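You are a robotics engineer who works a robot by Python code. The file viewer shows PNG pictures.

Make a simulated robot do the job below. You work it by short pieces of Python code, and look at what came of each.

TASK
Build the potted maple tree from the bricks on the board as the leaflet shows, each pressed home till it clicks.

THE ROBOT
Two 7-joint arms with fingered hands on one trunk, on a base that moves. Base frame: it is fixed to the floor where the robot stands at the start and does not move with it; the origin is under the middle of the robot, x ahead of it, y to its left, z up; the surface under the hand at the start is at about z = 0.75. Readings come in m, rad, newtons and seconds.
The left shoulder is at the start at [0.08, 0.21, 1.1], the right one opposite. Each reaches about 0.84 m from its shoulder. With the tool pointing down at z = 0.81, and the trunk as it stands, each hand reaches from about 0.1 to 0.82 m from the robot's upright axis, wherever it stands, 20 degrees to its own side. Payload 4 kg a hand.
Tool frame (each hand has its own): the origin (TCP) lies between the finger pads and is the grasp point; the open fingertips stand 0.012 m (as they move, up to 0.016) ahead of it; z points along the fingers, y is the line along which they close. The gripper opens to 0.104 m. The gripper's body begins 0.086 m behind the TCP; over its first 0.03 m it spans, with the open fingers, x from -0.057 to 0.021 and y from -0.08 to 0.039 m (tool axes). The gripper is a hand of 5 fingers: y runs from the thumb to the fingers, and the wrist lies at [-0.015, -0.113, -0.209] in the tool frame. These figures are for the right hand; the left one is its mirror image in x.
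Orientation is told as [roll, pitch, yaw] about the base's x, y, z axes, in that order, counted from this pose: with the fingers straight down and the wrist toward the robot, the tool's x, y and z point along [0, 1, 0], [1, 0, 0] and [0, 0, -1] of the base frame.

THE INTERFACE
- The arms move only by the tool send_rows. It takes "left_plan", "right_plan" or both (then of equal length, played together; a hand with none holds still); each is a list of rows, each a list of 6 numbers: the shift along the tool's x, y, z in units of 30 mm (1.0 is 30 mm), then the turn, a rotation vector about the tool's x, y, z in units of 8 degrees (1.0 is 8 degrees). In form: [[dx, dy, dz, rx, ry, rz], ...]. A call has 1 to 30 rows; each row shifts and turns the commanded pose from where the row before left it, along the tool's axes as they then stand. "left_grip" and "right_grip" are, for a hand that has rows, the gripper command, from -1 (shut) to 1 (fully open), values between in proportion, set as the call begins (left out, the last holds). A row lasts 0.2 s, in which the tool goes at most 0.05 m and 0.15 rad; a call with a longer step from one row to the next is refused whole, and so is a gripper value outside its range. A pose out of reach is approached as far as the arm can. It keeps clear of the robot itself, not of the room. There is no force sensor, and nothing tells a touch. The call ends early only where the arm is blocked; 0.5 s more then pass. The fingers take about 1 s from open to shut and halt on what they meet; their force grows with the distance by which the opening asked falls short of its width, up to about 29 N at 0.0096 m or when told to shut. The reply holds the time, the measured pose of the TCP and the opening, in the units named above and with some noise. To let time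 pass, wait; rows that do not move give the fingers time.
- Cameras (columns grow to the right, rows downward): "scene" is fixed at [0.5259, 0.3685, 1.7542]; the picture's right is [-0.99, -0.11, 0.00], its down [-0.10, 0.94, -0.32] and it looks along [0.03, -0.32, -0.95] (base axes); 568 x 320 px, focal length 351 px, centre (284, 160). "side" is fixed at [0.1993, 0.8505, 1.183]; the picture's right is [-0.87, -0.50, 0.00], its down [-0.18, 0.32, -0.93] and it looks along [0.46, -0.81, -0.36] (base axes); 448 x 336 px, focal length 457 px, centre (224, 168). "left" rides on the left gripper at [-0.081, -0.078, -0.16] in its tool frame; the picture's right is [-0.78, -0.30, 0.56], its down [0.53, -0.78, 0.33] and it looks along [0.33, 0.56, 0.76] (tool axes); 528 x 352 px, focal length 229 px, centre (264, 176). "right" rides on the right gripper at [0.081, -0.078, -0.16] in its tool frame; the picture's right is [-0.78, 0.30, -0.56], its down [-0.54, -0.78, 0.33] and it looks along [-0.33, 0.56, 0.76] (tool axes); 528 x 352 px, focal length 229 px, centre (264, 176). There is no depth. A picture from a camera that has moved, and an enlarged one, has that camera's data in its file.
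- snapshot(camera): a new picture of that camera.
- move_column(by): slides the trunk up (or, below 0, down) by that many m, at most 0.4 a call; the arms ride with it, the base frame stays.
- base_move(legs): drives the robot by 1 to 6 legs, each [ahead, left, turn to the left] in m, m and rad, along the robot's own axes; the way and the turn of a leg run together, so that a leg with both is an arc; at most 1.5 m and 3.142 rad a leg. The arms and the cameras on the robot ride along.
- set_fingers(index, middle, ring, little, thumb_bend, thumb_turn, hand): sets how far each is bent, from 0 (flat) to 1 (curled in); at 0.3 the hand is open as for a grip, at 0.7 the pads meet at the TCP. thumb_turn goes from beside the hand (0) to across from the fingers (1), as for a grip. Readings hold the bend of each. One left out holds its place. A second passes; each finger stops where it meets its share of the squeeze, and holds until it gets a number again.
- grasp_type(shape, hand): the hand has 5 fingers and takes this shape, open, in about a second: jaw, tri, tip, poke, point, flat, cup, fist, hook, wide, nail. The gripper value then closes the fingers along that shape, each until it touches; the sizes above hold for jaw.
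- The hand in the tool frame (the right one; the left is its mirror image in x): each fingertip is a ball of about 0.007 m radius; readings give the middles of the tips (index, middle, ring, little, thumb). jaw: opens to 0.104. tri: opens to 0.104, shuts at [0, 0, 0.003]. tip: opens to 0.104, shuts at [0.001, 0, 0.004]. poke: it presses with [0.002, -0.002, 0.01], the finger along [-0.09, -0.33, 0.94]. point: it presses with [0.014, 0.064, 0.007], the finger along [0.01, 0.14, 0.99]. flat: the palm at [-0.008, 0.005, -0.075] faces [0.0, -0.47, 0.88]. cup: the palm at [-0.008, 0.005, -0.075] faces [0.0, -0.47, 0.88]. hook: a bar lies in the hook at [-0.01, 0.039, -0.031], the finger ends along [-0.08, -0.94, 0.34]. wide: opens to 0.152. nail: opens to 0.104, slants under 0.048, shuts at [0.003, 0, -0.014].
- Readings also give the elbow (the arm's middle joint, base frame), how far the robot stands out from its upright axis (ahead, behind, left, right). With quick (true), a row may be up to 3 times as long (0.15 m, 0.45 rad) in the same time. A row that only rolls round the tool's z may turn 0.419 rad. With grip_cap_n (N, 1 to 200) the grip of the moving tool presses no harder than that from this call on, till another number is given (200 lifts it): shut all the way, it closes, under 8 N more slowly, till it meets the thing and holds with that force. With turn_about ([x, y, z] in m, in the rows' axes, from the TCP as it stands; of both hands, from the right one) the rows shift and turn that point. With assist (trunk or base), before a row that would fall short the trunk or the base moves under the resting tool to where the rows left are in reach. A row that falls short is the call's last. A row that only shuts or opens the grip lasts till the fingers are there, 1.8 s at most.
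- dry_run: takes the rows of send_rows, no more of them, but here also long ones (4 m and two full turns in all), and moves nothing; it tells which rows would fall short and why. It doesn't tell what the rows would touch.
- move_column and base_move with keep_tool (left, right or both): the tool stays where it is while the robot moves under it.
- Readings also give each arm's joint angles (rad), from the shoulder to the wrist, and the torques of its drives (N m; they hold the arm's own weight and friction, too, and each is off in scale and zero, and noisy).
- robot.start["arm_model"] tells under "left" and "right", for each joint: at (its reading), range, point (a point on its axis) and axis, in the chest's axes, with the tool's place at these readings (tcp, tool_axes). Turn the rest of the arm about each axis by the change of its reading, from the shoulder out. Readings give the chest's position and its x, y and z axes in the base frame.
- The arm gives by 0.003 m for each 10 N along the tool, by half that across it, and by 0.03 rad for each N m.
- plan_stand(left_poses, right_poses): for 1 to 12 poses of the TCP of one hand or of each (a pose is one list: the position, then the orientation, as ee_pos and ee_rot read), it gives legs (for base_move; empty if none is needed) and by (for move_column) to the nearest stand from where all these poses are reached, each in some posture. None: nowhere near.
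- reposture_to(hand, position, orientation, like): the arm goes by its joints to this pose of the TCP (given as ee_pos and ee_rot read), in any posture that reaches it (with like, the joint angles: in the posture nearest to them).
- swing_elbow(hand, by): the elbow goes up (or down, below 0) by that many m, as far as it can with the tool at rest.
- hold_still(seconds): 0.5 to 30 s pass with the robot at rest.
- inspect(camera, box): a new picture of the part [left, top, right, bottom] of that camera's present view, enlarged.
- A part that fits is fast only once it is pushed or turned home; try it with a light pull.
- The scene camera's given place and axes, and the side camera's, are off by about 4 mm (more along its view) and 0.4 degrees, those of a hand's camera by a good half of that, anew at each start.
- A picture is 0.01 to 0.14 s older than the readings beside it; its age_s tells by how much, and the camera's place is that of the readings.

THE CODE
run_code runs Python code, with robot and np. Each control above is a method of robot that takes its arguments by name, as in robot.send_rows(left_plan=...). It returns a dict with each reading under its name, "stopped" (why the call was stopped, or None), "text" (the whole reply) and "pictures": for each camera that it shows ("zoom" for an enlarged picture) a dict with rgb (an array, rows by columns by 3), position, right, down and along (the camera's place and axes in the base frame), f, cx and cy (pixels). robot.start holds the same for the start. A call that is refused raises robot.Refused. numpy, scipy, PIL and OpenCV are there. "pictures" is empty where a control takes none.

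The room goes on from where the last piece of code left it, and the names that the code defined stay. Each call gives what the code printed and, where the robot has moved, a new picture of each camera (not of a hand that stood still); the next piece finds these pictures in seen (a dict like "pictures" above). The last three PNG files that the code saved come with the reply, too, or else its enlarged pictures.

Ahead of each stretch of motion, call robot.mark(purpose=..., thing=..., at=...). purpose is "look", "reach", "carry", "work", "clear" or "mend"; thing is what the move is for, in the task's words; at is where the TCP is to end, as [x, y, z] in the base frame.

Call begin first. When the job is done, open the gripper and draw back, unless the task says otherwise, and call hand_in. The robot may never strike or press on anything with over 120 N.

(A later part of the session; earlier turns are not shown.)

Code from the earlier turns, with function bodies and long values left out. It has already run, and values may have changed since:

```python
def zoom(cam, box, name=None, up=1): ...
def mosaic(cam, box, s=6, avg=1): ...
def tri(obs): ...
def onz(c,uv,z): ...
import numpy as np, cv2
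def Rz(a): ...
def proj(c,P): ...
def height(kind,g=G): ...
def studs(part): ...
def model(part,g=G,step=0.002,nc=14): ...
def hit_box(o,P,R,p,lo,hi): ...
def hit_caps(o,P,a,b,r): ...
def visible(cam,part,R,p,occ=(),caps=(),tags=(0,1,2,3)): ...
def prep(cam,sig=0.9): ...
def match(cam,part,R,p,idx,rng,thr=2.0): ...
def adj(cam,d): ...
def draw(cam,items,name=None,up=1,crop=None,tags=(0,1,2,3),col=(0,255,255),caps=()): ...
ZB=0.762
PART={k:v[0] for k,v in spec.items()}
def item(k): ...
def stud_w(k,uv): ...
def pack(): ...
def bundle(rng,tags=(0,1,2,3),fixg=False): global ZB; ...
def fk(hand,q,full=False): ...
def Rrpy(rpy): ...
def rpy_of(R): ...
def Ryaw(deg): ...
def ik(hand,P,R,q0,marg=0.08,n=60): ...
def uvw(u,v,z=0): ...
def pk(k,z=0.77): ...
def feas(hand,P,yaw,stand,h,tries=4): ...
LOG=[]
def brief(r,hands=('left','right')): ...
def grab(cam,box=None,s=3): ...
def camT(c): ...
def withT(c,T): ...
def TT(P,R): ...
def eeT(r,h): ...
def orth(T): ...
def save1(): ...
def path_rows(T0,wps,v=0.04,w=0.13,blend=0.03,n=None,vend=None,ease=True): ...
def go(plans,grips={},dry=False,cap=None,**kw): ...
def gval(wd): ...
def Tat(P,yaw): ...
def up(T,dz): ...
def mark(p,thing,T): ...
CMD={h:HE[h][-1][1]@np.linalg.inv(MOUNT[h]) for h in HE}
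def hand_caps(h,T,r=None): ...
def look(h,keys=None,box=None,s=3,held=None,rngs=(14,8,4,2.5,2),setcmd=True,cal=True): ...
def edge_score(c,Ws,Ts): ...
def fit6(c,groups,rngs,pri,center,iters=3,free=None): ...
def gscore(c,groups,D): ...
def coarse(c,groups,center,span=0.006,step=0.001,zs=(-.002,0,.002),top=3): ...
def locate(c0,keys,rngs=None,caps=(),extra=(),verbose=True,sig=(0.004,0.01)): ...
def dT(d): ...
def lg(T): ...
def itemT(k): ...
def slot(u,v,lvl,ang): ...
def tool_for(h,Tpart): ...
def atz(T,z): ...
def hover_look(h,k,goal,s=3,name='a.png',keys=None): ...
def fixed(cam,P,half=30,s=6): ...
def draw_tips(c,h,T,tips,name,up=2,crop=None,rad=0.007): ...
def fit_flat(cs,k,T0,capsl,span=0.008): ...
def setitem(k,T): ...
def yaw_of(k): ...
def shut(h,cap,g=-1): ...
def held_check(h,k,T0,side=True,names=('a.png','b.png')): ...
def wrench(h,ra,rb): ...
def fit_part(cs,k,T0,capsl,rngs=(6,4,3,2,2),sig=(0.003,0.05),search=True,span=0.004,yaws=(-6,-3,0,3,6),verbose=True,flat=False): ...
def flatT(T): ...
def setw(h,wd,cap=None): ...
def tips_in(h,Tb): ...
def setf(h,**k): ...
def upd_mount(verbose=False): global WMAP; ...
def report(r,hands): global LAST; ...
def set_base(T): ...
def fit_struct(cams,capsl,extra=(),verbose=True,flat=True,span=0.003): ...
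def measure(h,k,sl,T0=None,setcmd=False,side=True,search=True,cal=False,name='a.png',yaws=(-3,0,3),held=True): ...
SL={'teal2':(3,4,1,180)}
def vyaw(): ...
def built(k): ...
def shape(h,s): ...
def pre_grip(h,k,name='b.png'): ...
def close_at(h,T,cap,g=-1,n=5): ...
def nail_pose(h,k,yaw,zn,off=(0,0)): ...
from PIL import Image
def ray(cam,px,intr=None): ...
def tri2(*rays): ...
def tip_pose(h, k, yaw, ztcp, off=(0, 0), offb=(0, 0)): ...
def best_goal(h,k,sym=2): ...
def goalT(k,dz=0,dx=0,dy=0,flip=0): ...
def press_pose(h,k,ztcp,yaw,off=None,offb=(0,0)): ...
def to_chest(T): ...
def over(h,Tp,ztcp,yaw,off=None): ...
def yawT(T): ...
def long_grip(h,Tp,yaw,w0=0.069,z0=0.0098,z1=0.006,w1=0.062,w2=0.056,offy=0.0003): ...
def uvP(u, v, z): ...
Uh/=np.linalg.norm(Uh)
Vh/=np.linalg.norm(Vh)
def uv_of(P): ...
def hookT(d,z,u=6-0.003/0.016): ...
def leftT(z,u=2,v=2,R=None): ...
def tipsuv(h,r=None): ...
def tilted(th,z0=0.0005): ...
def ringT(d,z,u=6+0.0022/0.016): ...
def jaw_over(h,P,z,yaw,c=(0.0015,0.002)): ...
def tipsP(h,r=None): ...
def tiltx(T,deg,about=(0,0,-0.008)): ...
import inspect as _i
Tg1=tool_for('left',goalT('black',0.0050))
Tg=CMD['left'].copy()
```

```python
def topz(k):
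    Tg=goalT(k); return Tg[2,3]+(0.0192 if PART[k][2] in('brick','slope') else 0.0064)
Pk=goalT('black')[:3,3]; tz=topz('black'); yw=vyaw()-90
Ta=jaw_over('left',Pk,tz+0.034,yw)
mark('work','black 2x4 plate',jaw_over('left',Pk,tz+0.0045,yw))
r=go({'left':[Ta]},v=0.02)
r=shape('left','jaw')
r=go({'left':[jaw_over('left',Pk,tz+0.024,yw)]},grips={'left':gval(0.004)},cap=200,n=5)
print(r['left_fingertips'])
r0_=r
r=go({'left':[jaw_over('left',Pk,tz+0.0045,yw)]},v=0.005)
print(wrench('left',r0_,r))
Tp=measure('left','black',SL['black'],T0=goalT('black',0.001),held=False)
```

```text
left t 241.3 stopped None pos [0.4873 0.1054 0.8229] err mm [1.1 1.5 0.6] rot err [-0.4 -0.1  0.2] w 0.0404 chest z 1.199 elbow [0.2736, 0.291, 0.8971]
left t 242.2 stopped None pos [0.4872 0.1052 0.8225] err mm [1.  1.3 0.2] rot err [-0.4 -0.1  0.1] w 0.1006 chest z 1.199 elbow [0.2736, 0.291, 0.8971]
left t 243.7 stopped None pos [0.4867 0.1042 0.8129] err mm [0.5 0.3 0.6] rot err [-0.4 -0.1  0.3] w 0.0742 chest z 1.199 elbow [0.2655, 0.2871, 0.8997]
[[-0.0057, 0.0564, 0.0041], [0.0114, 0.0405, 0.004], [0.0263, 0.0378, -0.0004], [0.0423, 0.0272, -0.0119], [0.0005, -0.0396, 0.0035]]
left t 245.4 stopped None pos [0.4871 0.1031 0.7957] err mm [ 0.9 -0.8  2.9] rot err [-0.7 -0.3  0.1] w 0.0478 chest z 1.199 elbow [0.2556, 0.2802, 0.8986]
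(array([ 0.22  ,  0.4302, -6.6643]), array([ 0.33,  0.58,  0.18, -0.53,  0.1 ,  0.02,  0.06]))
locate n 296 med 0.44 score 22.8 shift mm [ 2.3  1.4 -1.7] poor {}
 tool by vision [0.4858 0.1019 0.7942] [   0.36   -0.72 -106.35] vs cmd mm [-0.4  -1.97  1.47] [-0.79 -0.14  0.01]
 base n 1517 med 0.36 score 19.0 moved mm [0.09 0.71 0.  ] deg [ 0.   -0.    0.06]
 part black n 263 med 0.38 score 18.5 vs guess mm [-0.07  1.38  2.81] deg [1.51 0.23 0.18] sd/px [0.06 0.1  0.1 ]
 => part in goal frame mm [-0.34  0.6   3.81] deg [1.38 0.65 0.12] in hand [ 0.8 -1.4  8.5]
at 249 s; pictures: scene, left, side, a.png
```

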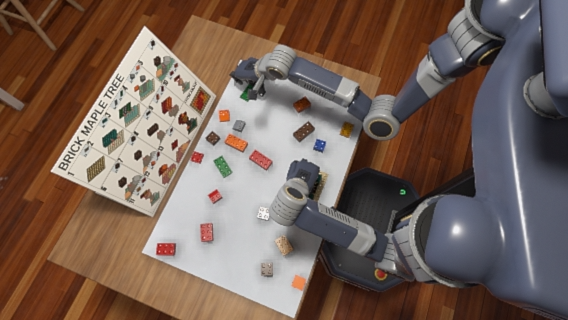

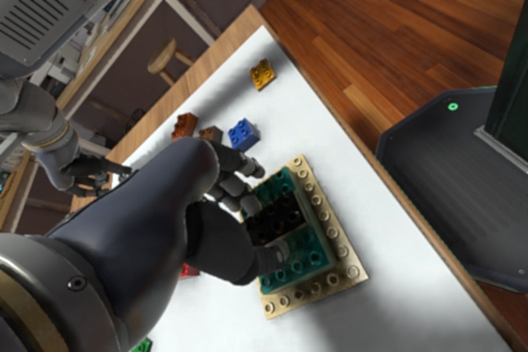

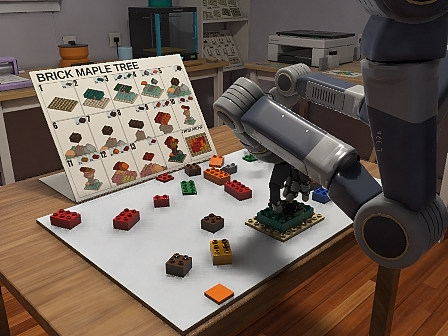

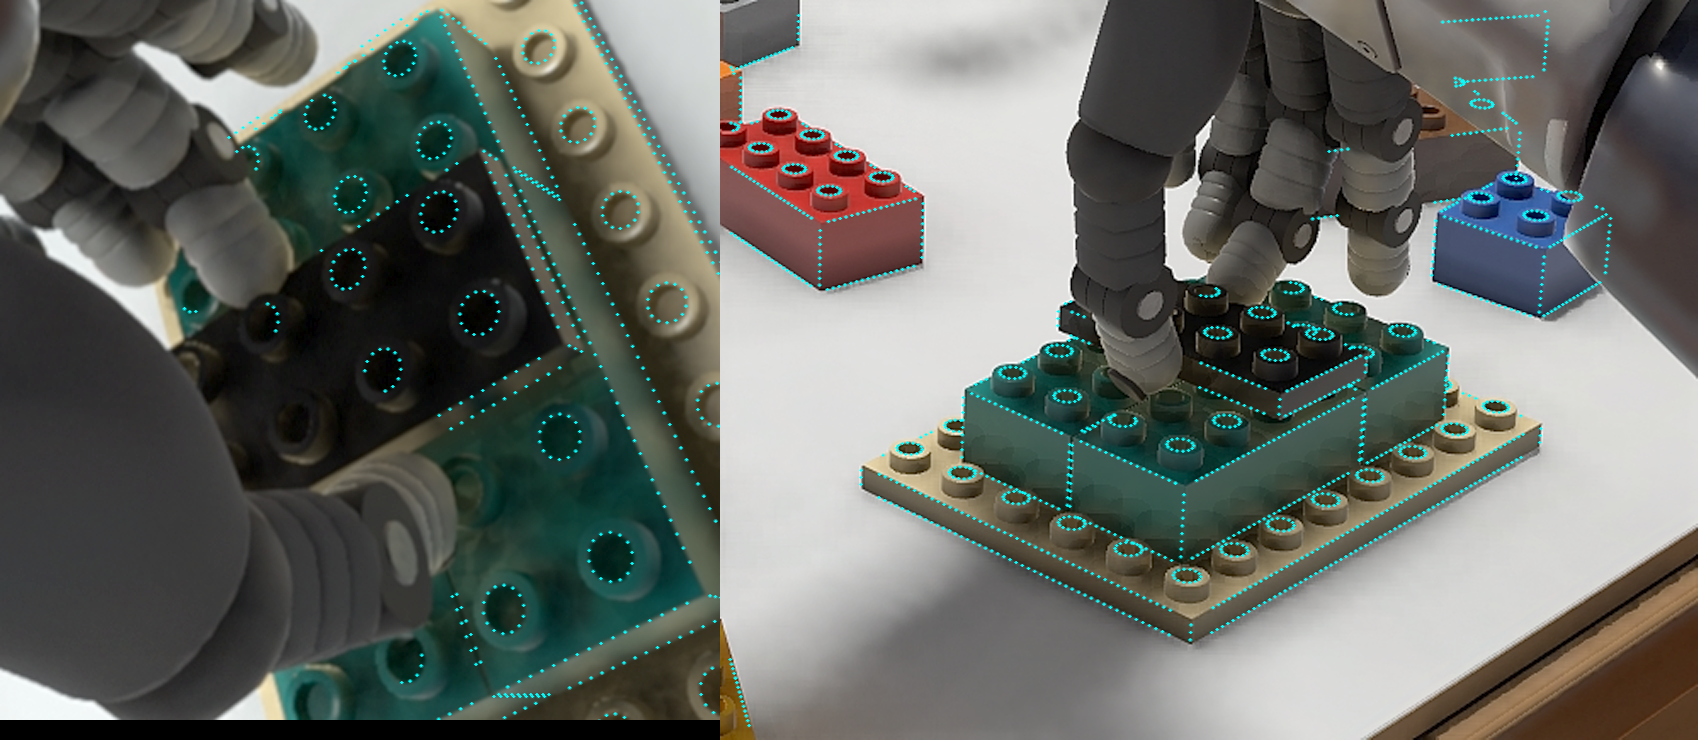

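```python
mark('mend','black 2x4 plate',jaw_over('left',Pk,tz+0.026,yw))
r=setw('left',0.062)
r=go({'left':[jaw_over('left',Pk,tz+0.028,yw)]},v=0.012)
r=setw('left',0.004,200)
print(r['left_fingertips'])
Tp=measure('left','black',SL['black'],T0=goalT('black',0.0038),held=False)
```

```text
left t 250.2 stopped None pos [0.4865 0.103  0.7948] err mm [ 0.3 -0.9  2. ] rot err [-0.4 -0.3  0.1] w 0.0706 chest z 1.199 elbow [0.2556, 0.2802, 0.8986]
[[-0.0059, 0.0473, 0.0039], [0.011, 0.0456, 0.0039], [0.0, -0.0389, 0.0028]] [0.39, 0.41, 0.46, 0.46, 0.45, 1.0] [0.55, 2.55, -0.96, 6.85, 0.1, -0.03, 0.1]
left t 251.4 stopped None pos [0.4865 0.1048 0.8184] err mm [0.3 0.9 2.1] rot err [-0.3 -0.   0.2] w 0.063 chest z 1.199 elbow [0.2707, 0.2907, 0.898]
left t 254.2 stopped None pos [0.4865 0.1048 0.8181] err mm [0.3 0.9 1.8] rot err [-0.3 -0.   0.2] w 0.0037 chest z 1.199 elbow [0.2694, 0.294, 0.9018]
[[-0.0059, 0.0084, 0.0044], [0.0104, 0.0077, 0.0041], [-0.0003, -0.0104, 0.0028]] [0.69, 0.69, 0.68, 0.68, 0.69, 1.0] [0.54, 2.27, -0.91, 7.38, 0.69, 0.22, 0.09]
[[-0.0059, 0.0084, 0.0044], [0.0104, 0.0077, 0.0041], [0.0271, 0.01, 0.0005], [0.0432, 0.0127, -0.0122], [-0.0003, -0.0104, 0.0028]]
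locate n 385 med 0.53 score 23.1 shift mm [ 1.3 -0.5 -1.5] poor {}
 tool by vision [0.4853 0.1027 0.8165] [   0.14   -0.2  -106.32] vs cmd mm [-0.92 -1.24  0.27] [-0.23 -0.08  0.03]
 base n 1133 med 0.38 score 11.7 moved mm [-1.74 -3.97 -0.  ] deg [-0.   -0.    1.34]
 part black n 215 med 0.62 score 10.8 vs guess mm [-2.28 -4.81 -0.41] deg [-1.13  1.07 -0.52] sd/px [0.07 0.15 0.11]
 => part in goal frame mm [-0.3  -0.96  3.39] deg [-1.38  0.73 -1.85] in hand [ 1.   5.  31.3]
at 254 s; pictures: scene, left, side, a.png
```

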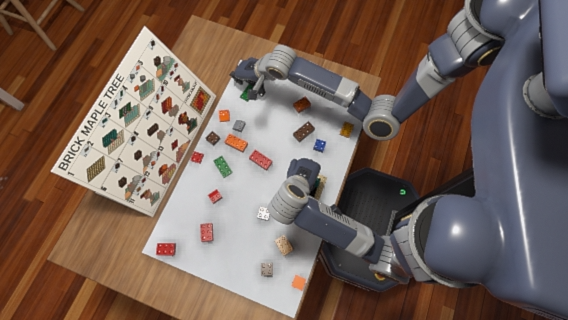

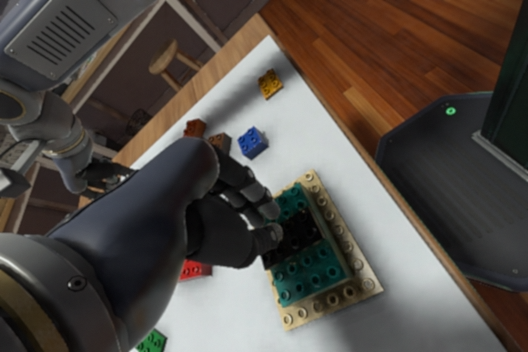

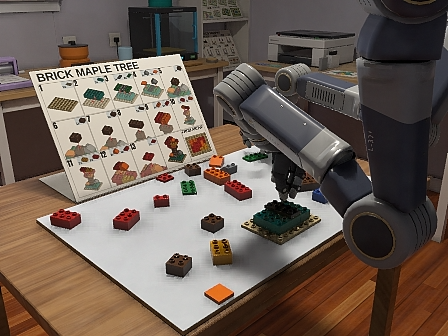

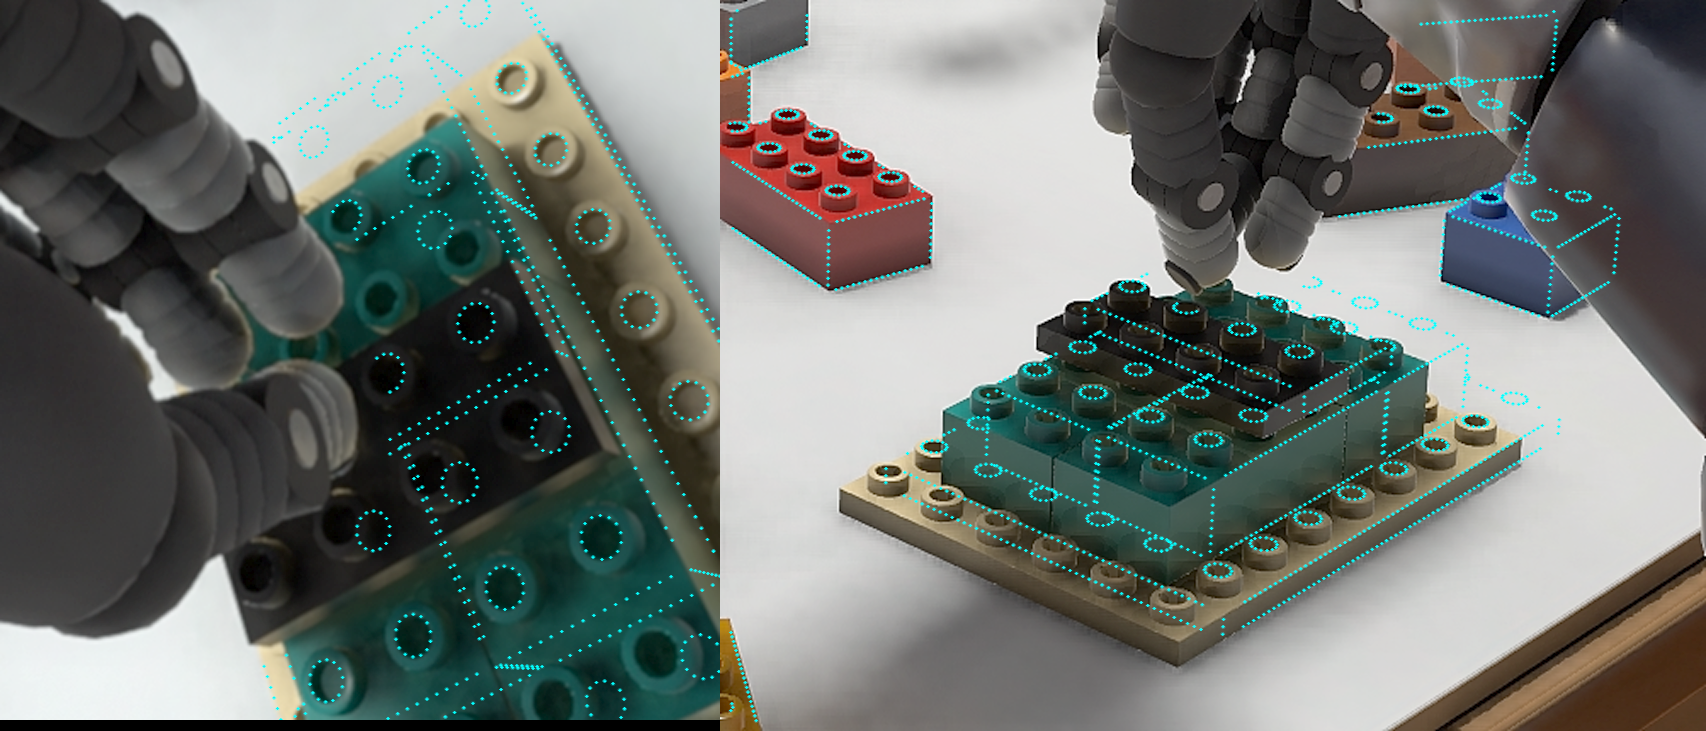

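```python
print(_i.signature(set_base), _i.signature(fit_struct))
Tb=itemT('base').copy()
Tb[:3,3]-=0.016*Tb[:3,0]
set_base(Tb)
Tp=measure('left','black',SL['black'],T0=goalT('black',0.0038),held=False)
Tp=measure('left','black',SL['black'],T0=goalT('black',0.0038),held=False)
print(itemT('base')[:3,3],vyaw())
```

```text
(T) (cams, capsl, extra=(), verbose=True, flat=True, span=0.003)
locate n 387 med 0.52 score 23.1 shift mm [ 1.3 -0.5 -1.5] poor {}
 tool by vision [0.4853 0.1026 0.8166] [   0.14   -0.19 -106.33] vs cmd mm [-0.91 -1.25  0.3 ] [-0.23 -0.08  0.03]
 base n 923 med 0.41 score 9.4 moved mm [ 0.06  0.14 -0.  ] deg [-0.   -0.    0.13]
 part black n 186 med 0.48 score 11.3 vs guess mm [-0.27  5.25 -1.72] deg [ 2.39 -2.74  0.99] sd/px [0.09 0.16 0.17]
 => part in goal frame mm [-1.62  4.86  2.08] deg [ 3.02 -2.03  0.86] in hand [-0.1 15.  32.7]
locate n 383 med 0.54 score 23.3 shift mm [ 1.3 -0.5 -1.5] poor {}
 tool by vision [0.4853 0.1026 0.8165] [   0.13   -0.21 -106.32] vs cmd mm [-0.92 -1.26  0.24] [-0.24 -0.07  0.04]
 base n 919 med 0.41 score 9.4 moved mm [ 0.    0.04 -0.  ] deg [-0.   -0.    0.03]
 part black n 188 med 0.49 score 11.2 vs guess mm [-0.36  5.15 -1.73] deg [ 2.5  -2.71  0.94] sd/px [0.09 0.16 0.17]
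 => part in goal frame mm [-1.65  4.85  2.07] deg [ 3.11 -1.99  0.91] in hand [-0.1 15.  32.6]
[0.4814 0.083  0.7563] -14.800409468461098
at 254 s; pictures: a.png
```

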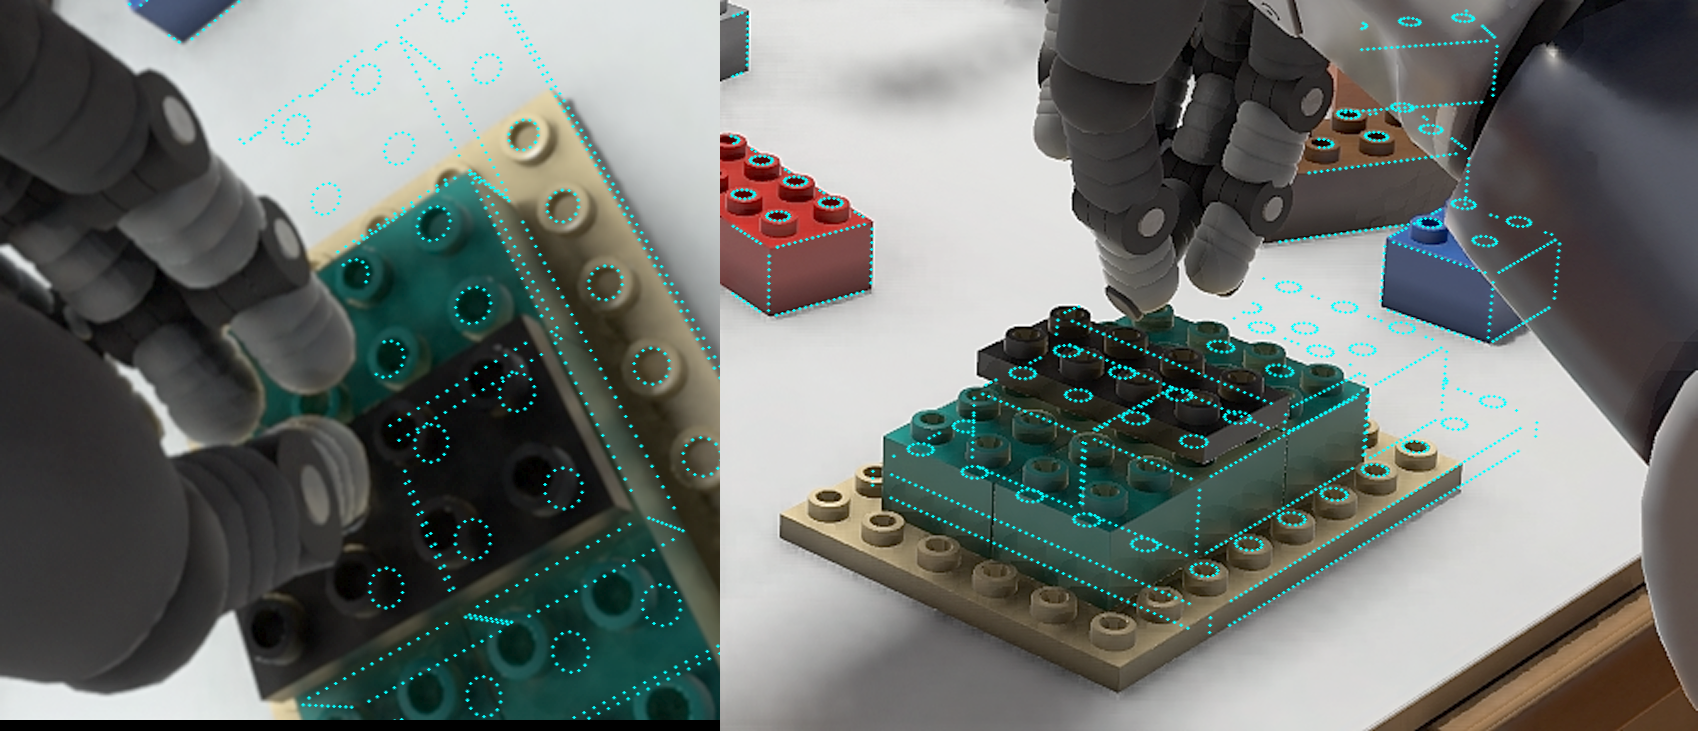

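```python
Tb=itemT('base').copy()
Tb[:3,3]+=0.032*Tb[:3,0]
set_base(Tb)
Tp=measure('left','black',SL['black'],T0=goalT('black',0.0038),held=False)
print(itemT('base')[:3,3],vyaw())
```

```text
locate n 387 med 0.53 score 23.1 shift mm [ 1.3 -0.5 -1.5] poor {}
 tool by vision [0.4853 0.1026 0.8166] [   0.13   -0.19 -106.33] vs cmd mm [-0.91 -1.24  0.31] [-0.22 -0.08  0.03]
 base n 1664 med 0.36 score 19.5 moved mm [ 0.03 -0.19  0.  ] deg [ 0.   -0.   -0.14]
 part black n 381 med 0.35 score 17.8 vs guess mm [ 0.06 -0.09 -0.27] deg [1.36 0.05 0.07] sd/px [0.05 0.05 0.06]
 => part in goal frame mm [0.   0.1  3.53] deg [1.3  0.4  0.21] in hand [  0.9 -12.1  31.1]
[0.4896 0.1138 0.7563] -14.936779255748391
at 254 s; pictures: a.png
```

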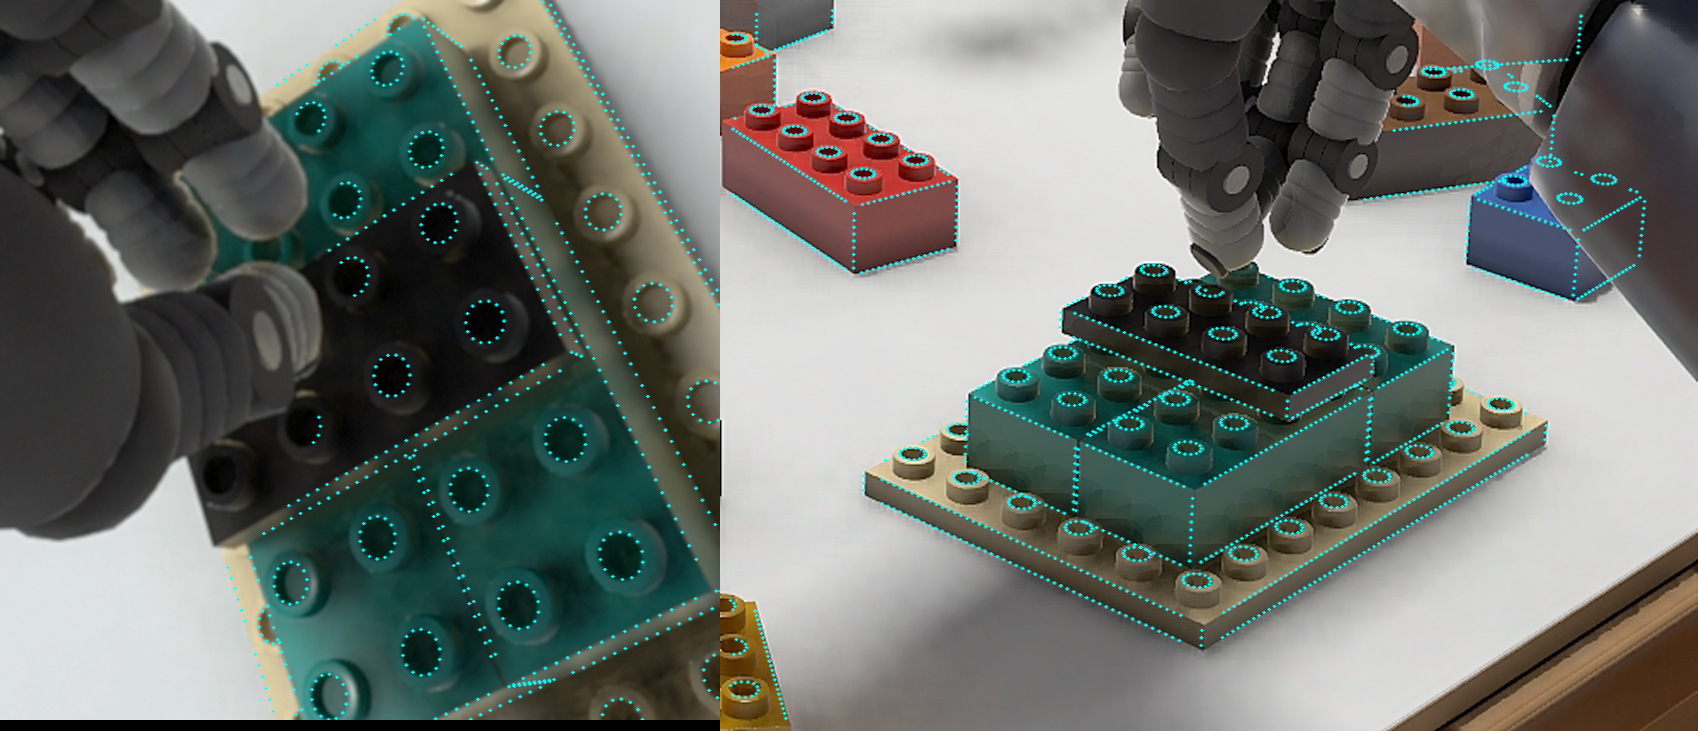

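```python
Pk=goalT('black')[:3,3]; yw=vyaw()-90
mark('work','black 2x4 plate',jaw_over('left',Pk,tz+0.0045,yw))
r0_=LOG[-1]
r=go({'left':[jaw_over('left',Pk,tz+0.023,yw),jaw_over('left',Pk,tz+0.0045,yw)]},v=0.005,blend=0.003)
print(wrench('left',r0_,r), r['left_fingertips'])
Tp=measure('left','black',SL['black'],T0=goalT('black',0.001),held=False)
```

```text
left t 256.2 stopped None pos [0.4889 0.1148 0.8044] err mm [ 0.3 -1.3 11.6] rot err [-1. -0.  0.] w 0.0026 chest z 1.1986 elbow [0.2577, 0.2839, 0.8981]
(array([  1.4692,   1.0403, -36.9098]), array([ 0.28,  2.03,  0.08, -1.38,  0.35, -0.07, -0.04])) [[-0.0059, 0.0074, 0.0043], [0.0115, 0.0078, 0.0029], [0.0271, 0.01, 0.0005], [0.0432, 0.0127, -0.0122], [-0.0003, -0.0104, 0.0028]]
locate n 439 med 0.49 score 22.8 shift mm [ 1.4  0.4 -1.3] poor {}
 tool by vision [0.4876 0.1127 0.8026] [   0.27   -1.07 -105.11] vs cmd mm [-1.03 -3.36  9.86] [-1.11  0.01 -0.17]
 base n 1604 med 0.41 score 19.2 moved mm [-0.03  0.31  0.  ] deg [ 0. -0. -0.]
 part black n 243 med 0.36 score 16.6 vs guess mm [0.05 0.74 1.  ] deg [ 6.68 -2.09  0.21] sd/px [0.06 0.11 0.1 ]
 => part in goal frame mm [-0.03  0.43  2.  ] deg [ 6.99 -0.3   0.21] in hand [ 1.4 -2.6 18.7]
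at 256 s; pictures: scene, left, side, a.png
```

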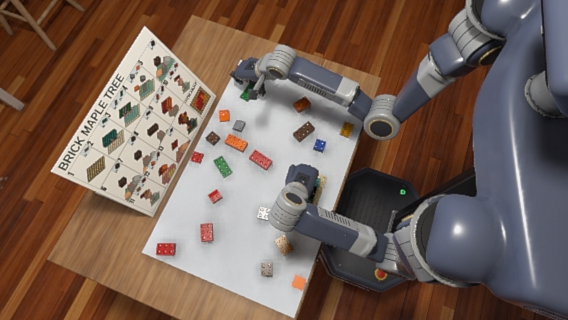

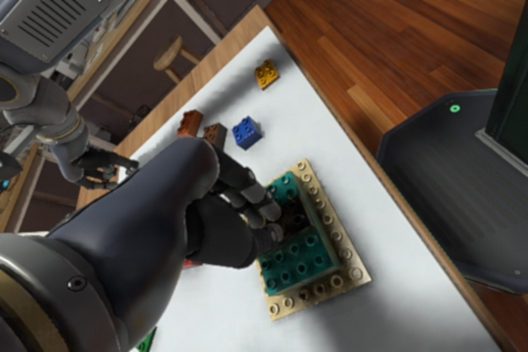

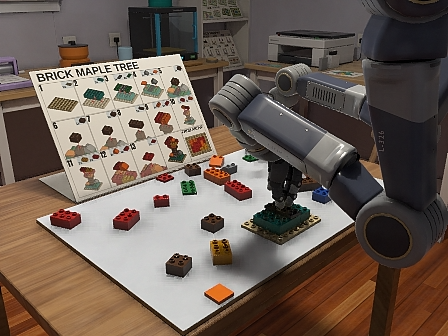

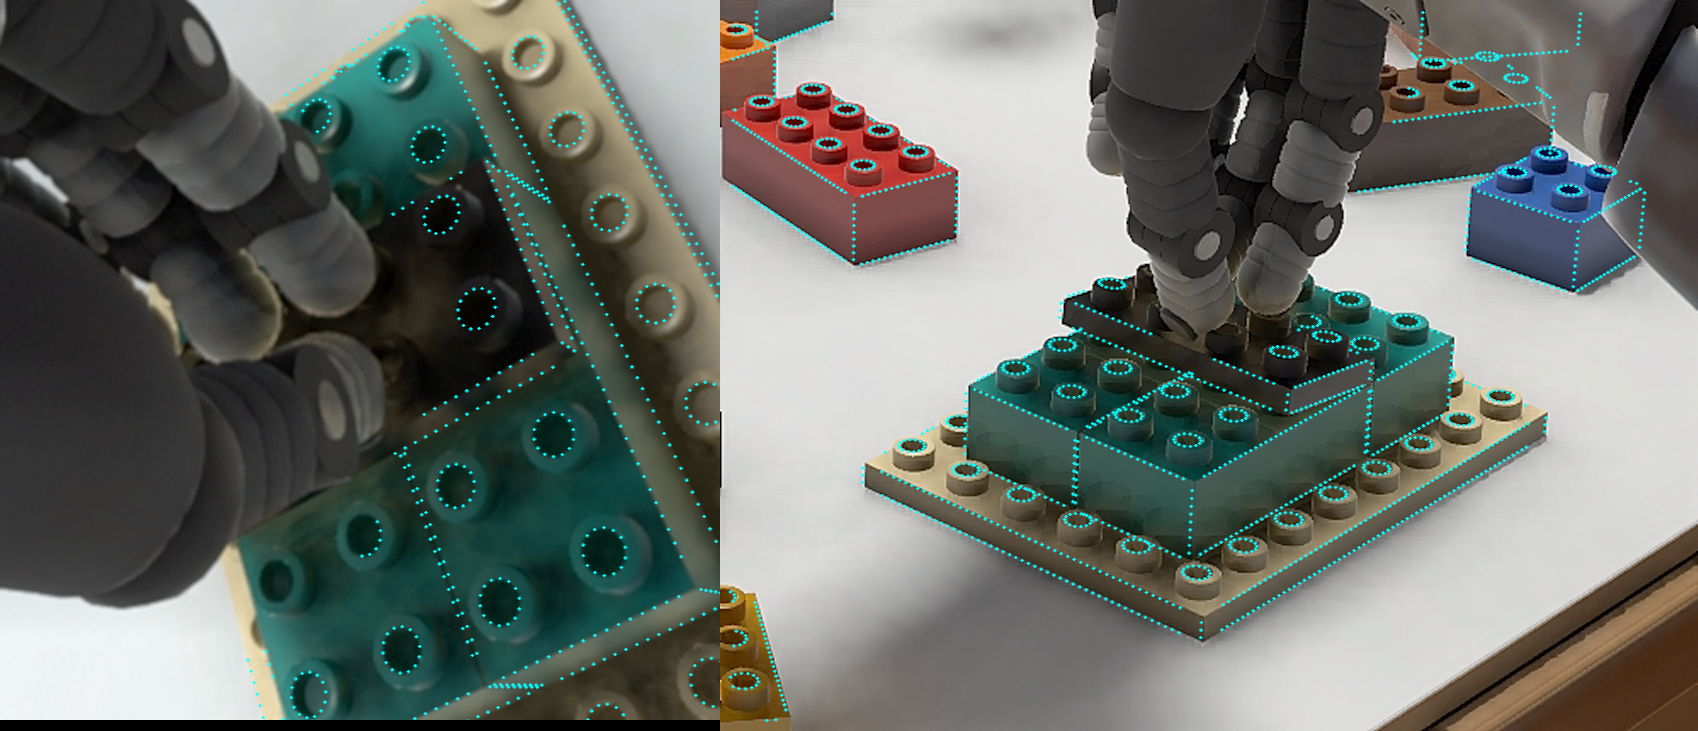

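```python
def fing_over(h,P,z,yaw):
    Tt=Tat([P[0],P[1],z],yaw)
    sx=-1 if h=='left' else 1
    Tt[:3,3]+=Tt[:3,0]*0.0025*sx-Tt[:3,1]*0.0085
    return Tt
Pq=(goalT('black')@np.array([0,0.007,0,1]))[:3]
Ta=CMD['left'].copy(); Ta[2,3]=tz+0.023
mark('work','black 2x4 plate',fing_over('left',Pq,tz+0.007,yw))
r=go({'left':[Ta,fing_over('left',Pq,tz+0.023,yw),fing_over('left',Pq,tz+0.007,yw)]},v=0.006,blend=0.003)
print(wrench('left',r0_,r), r['left_fingertips'])
Tp=measure('left','black',SL['black'],T0=goalT('black',0.0005),held=False)
```

```text
left t 258.8 stopped None pos [0.4897 0.1288 0.803 ] err mm [-1.4 -0.9  7.7] rot err [-0.8 -0.1 -0.2] w 0.0026 chest z 1.1985 elbow [0.2531, 0.2831, 0.9008]
(array([  0.3335,   1.2475, -24.1178]), array([ 0.14,  1.32, -0.04, -0.87,  0.18, -0.04,  0.  ])) [[-0.0057, 0.0061, 0.0029], [0.0113, 0.0071, 0.003], [0.0271, 0.01, 0.0005], [0.0432, 0.0127, -0.0122], [-0.0003, -0.0104, 0.0028]]
locate n 460 med 0.46 score 22.6 shift mm [ 1.8  0.9 -1.2] poor {}
 tool by vision [0.4894 0.1277 0.8017] [   0.29   -0.94 -105.19] vs cmd mm [-1.73 -2.02  6.41] [-0.98 -0.03 -0.25]
 base n 1515 med 0.4 score 18.7 moved mm [-0.05  0.21  0.  ] deg [ 0.   -0.    0.04]
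 part black n 206 med 0.38 score 16.5 vs guess mm [-0.2   0.63  0.65] deg [ 0.09 -1.42 -0.27] sd/px [0.08 0.15 0.12]
 => part in goal frame mm [-0.24  0.36  1.15] deg [ 0.45 -1.34 -0.31] in hand [ 3.3 12.2 18.9]
at 259 s; pictures: scene, left, side, a.png
```

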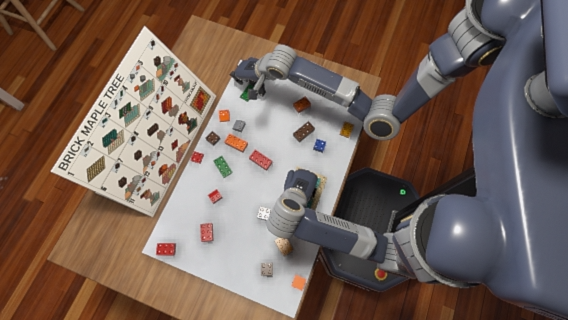

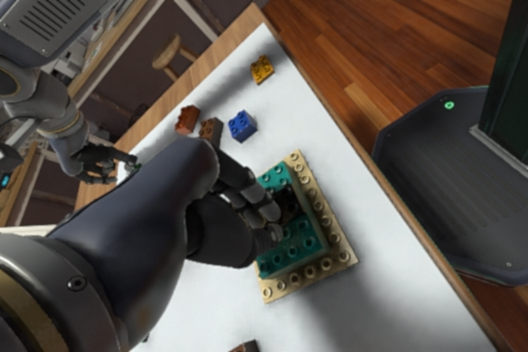

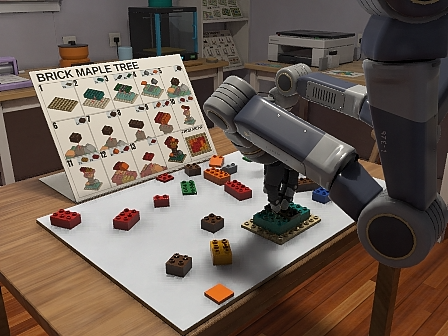

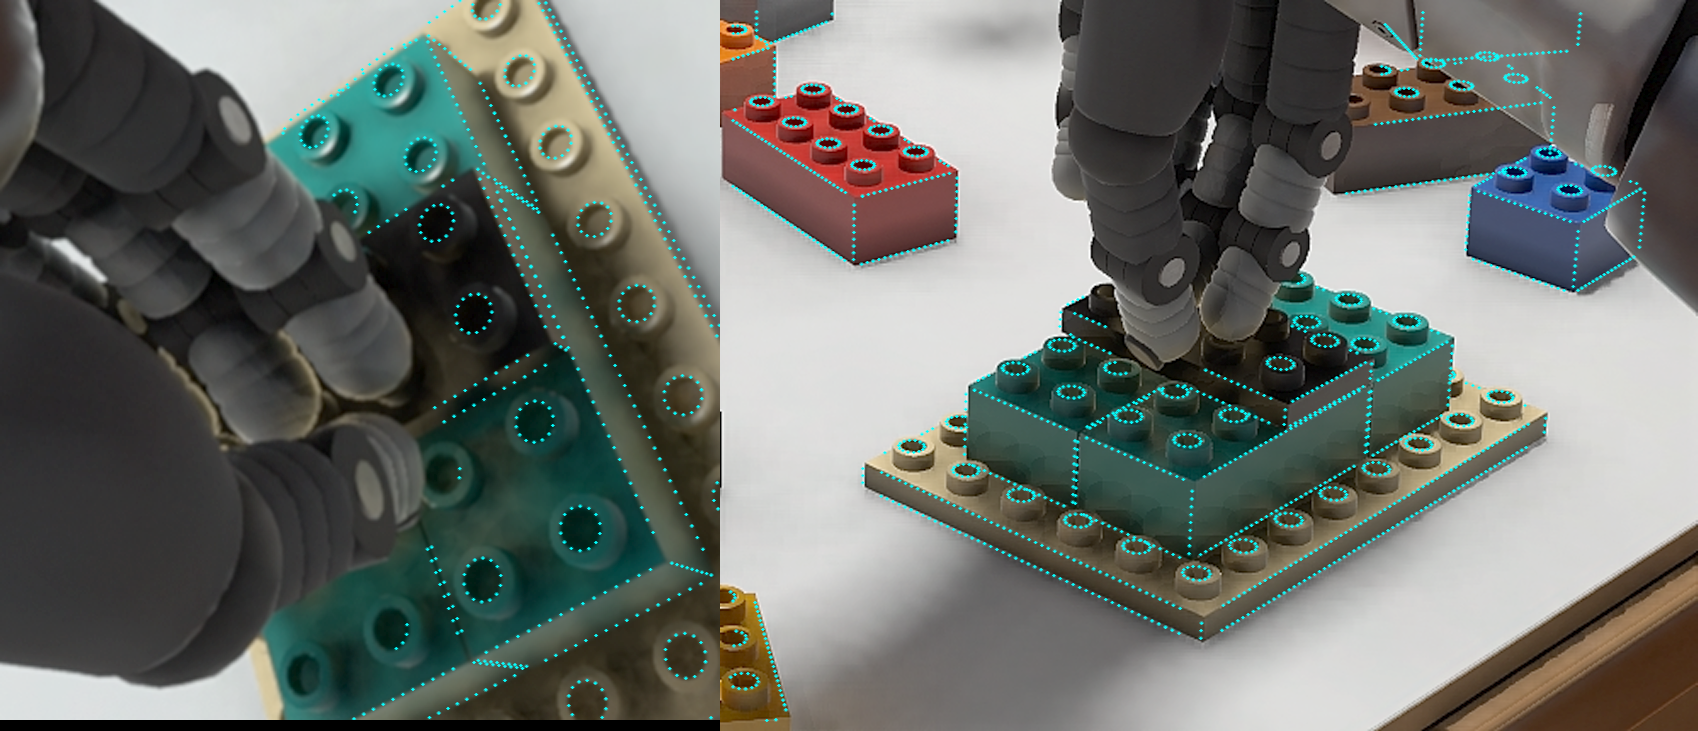

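```python
c_=fixed('side',goalT('black')[:3,3],half=18,s=6)
im=np.clip((c_['rgb'].astype(float)/255)**0.6*255,0,255).astype('uint8')
Image.fromarray(im).resize((im.shape[1]*4,im.shape[0]*4),Image.BICUBIC).save('a.png')
print(im.shape)
```

```text
(192, 258, 3)
at 259 s; pictures: a.png
```

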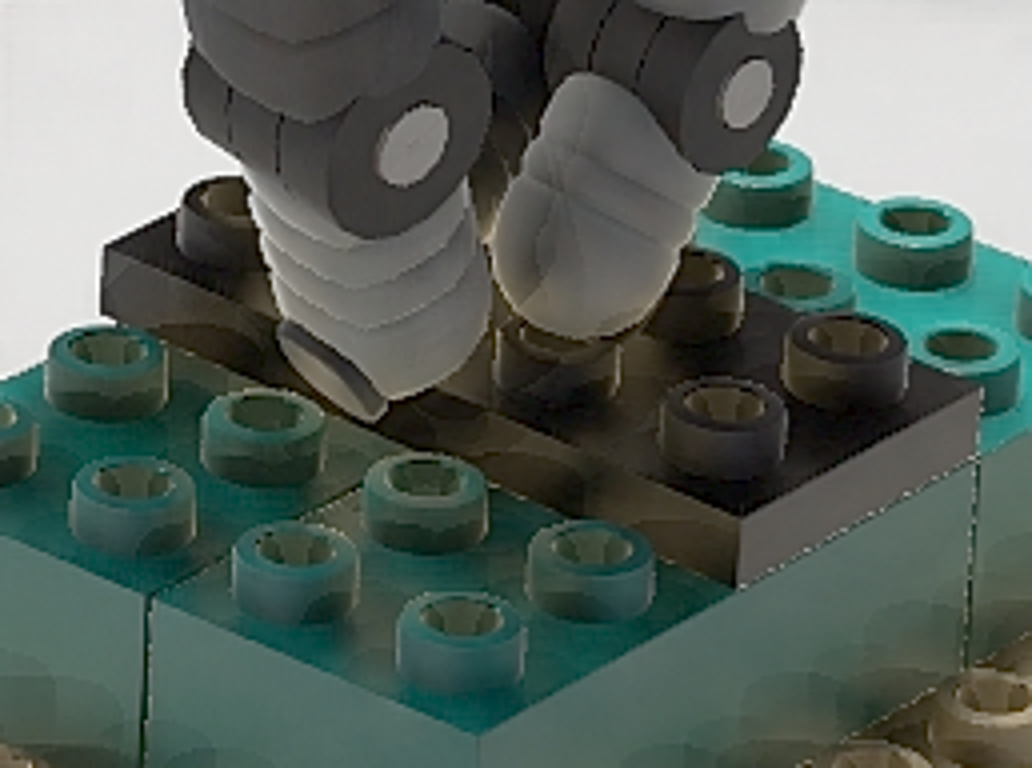

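```python
Pq=(goalT('black')@np.array([0.016,0.002,0,1]))[:3]
Ta=CMD['left'].copy(); Ta[2,3]=tz+0.020
mark('work','black 2x4 plate',fing_over('left',Pq,tz+0.005,yw))
r=go({'left':[Ta,fing_over('left',Pq,tz+0.020,yw),fing_over('left',Pq,tz+0.005,yw)]},v=0.006,blend=0.003)
print(wrench('left',r0_,r), r['left_fingertips'])
Tp=measure('left','black',SL['black'],T0=goalT('black',0.0005),held=False)
def sidezoom(P,half=18,name='b.png',g=0.6,cam='side'):
    c_=fixed(cam,P,half=half,s=6)
    im=np.clip((c_['rgb'].astype(float)/255)**g*255,0,255).astype('uint8')
    k=max(1,int(1000/im.shape[1]+0.5))
    Image.fromarray(im).resize((im.shape[1]*k,im.shape[0]*k),Image.BICUBIC).save(name)
sidezoom(goalT('black')[:3,3])
```

```text
left t 261.1 stopped None pos [0.506  0.1192 0.8011] err mm [ 0.8 -1.8  7.8] rot err [-0.8 -0.3 -0.2] w 0.0036 chest z 1.1986 elbow [0.2721, 0.2924, 0.8988]
(array([  0.7259,   1.911 , -18.5601]), array([ 0.33,  1.15,  0.21, -0.99,  0.2 , -0.01,  0.04])) [[-0.0064, 0.0076, 0.0037], [0.0112, 0.0064, 0.0019], [0.0271, 0.01, 0.0005], [0.0432, 0.0127, -0.0122], [-0.0003, -0.0104, 0.0028]]
locate n 553 med 0.48 score 23.0 shift mm [ 2.3  0.2 -0.8] poor {}
 tool by vision [0.5044 0.118  0.7997] [   0.44   -0.76 -105.21] vs cmd mm [-0.88 -2.98  6.4 ] [-0.85 -0.23 -0.27]
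 base n 1690 med 0.4 score 20.0 moved mm [0.06 0.02 0.  ] deg [ 0. -0. -0.]
 part black n 275 med 0.3 score 16.8 vs guess mm [0.21 0.48 0.6 ] deg [-0.89 -1.02  0.45] sd/px [0.06 0.09 0.12]
 => part in goal frame mm [0.02 0.49 1.1 ] deg [-0.6  -1.21  0.45] in hand [-13.4   6.7  16.7]
at 261 s; pictures: scene, left, side, a.png, b.png
```

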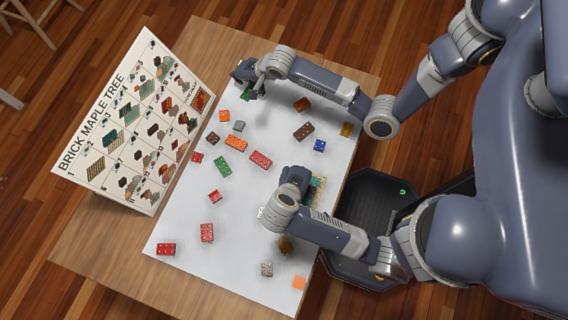

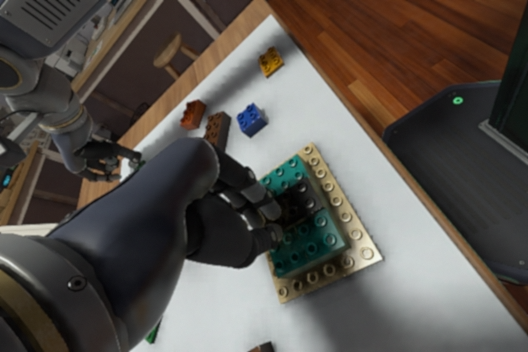

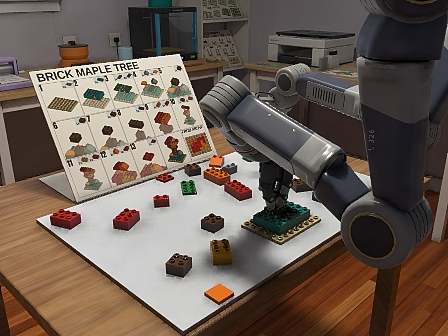

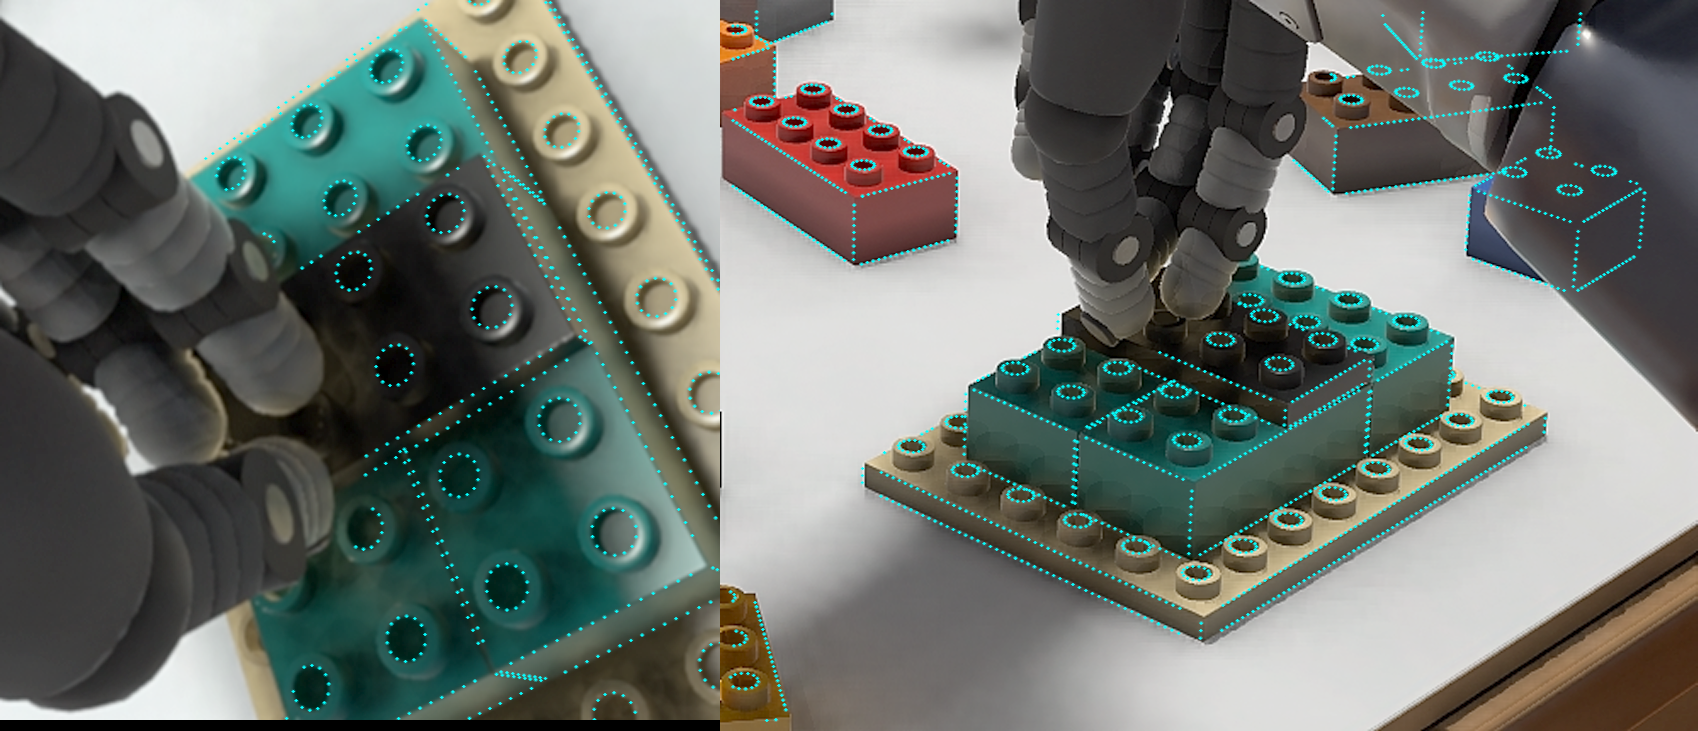

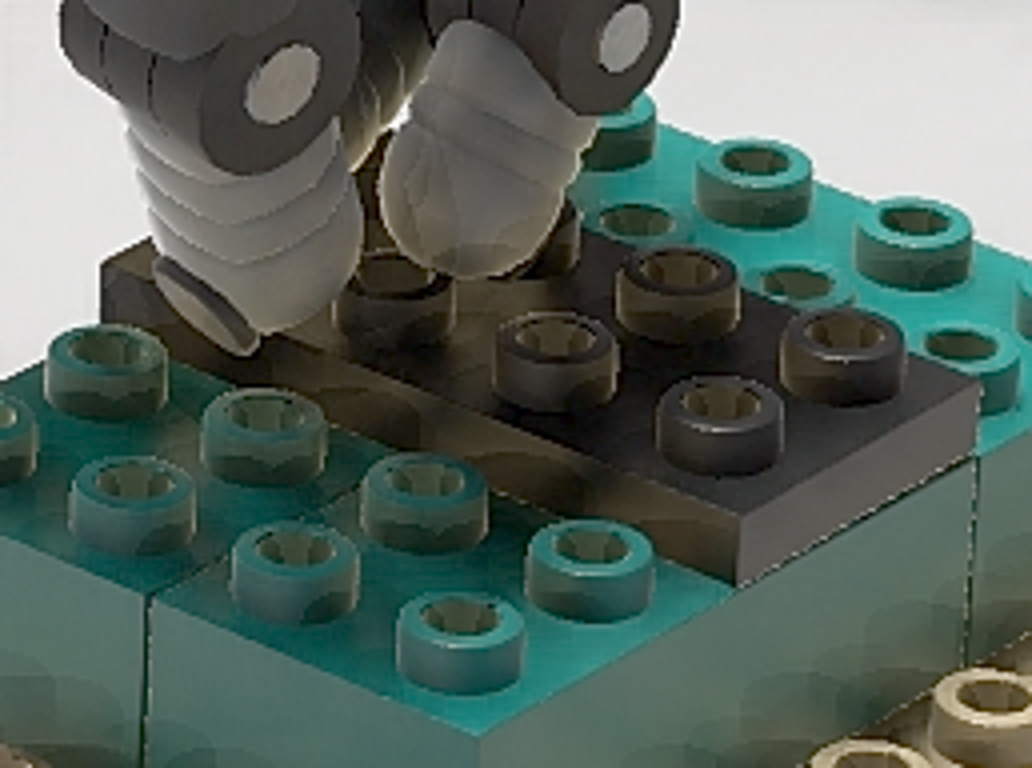

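```python
built('black')
def npose(h,k,z,yaw,dx=0,dy=0):
    Tp_=itemT(k); Tt=Tat([Tp_[0,3],Tp_[1,3],z],yaw)
    sx=-1 if h=='left' else 1
    Tt[:3,3]+=Tt[:3,0]*(-0.002*sx+dx)+Tt[:3,1]*(0.0004+dy)
    return Tt
yg=yawT(itemT('green1'))-90
print(yg)
PARK_L=Tat([0.53,0.255,0.86],-100)
Tr=npose('right','green1',ZB-0.0098,yg)
Ta=CMD['left'].copy(); Ta[2,3]=0.835
mark('reach','green 2x4 plate',Tr)
r=go({'left':[Ta,PARK_L],'right':[npose('right','green1',ZB+0.004,yg),Tr]},grips={'right':gval(0.039)},n=9)
print(r['right_fingertips'],r['right_gripper_width'])
pre_grip('right','green1')
```

```text
-25.020100628251853
left t 263.4 stopped None pos [0.5296 0.2558 0.8598] err mm [-0.4  0.8 -0.2] rot err [-0.6 -0.2 -0. ] w 0.0037 chest z 1.1983 elbow [0.3053, 0.3919, 0.9174]
right t 263.4 stopped None pos [ 0.6965 -0.1949  0.749 ] err mm [1.4 0.3 2.5] rot err [-0.4 -0.3 -0.4] w 0.0402 chest z 1.1983 elbow [0.3007, -0.0573, 0.925]
[[0.001, 0.0263, -0.0138], [-0.0095, -0.004, -0.0471], [-0.0247, -0.0071, -0.0554], [-0.0368, -0.008, -0.0613], [0.0014, -0.0274, -0.0145]] 0.0402
locate n 380 med 0.26 score 21.2 shift mm [ 0.9 -0.1 -0.7] poor {}
 tool by vision [ 0.6961 -0.1955  0.7479] [ -0.05  -0.55 -25.28] vs cmd mm [ 1.06 -0.33  1.4 ] [-0.28 -0.48 -0.26]
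 part green1 n 155 med 0.14 score 11.5 vs guess mm [-0.03  0.09 -0.  ] deg [-0.    0.   -0.12] sd/px [0.06 0.04 0.  ]
 part in hand mm [ 1.9 -1.5 -8.4]
 tips in part frame mm [[-1.0, -27.7, 5.7], [-11.4, 2.9, 38.7], [-0.4, 26.0, 5.8]]
at 263 s; pictures: scene, right, left, side, 2776_zoom.png, 2777_zoom.png, 2780_zoom.png
```

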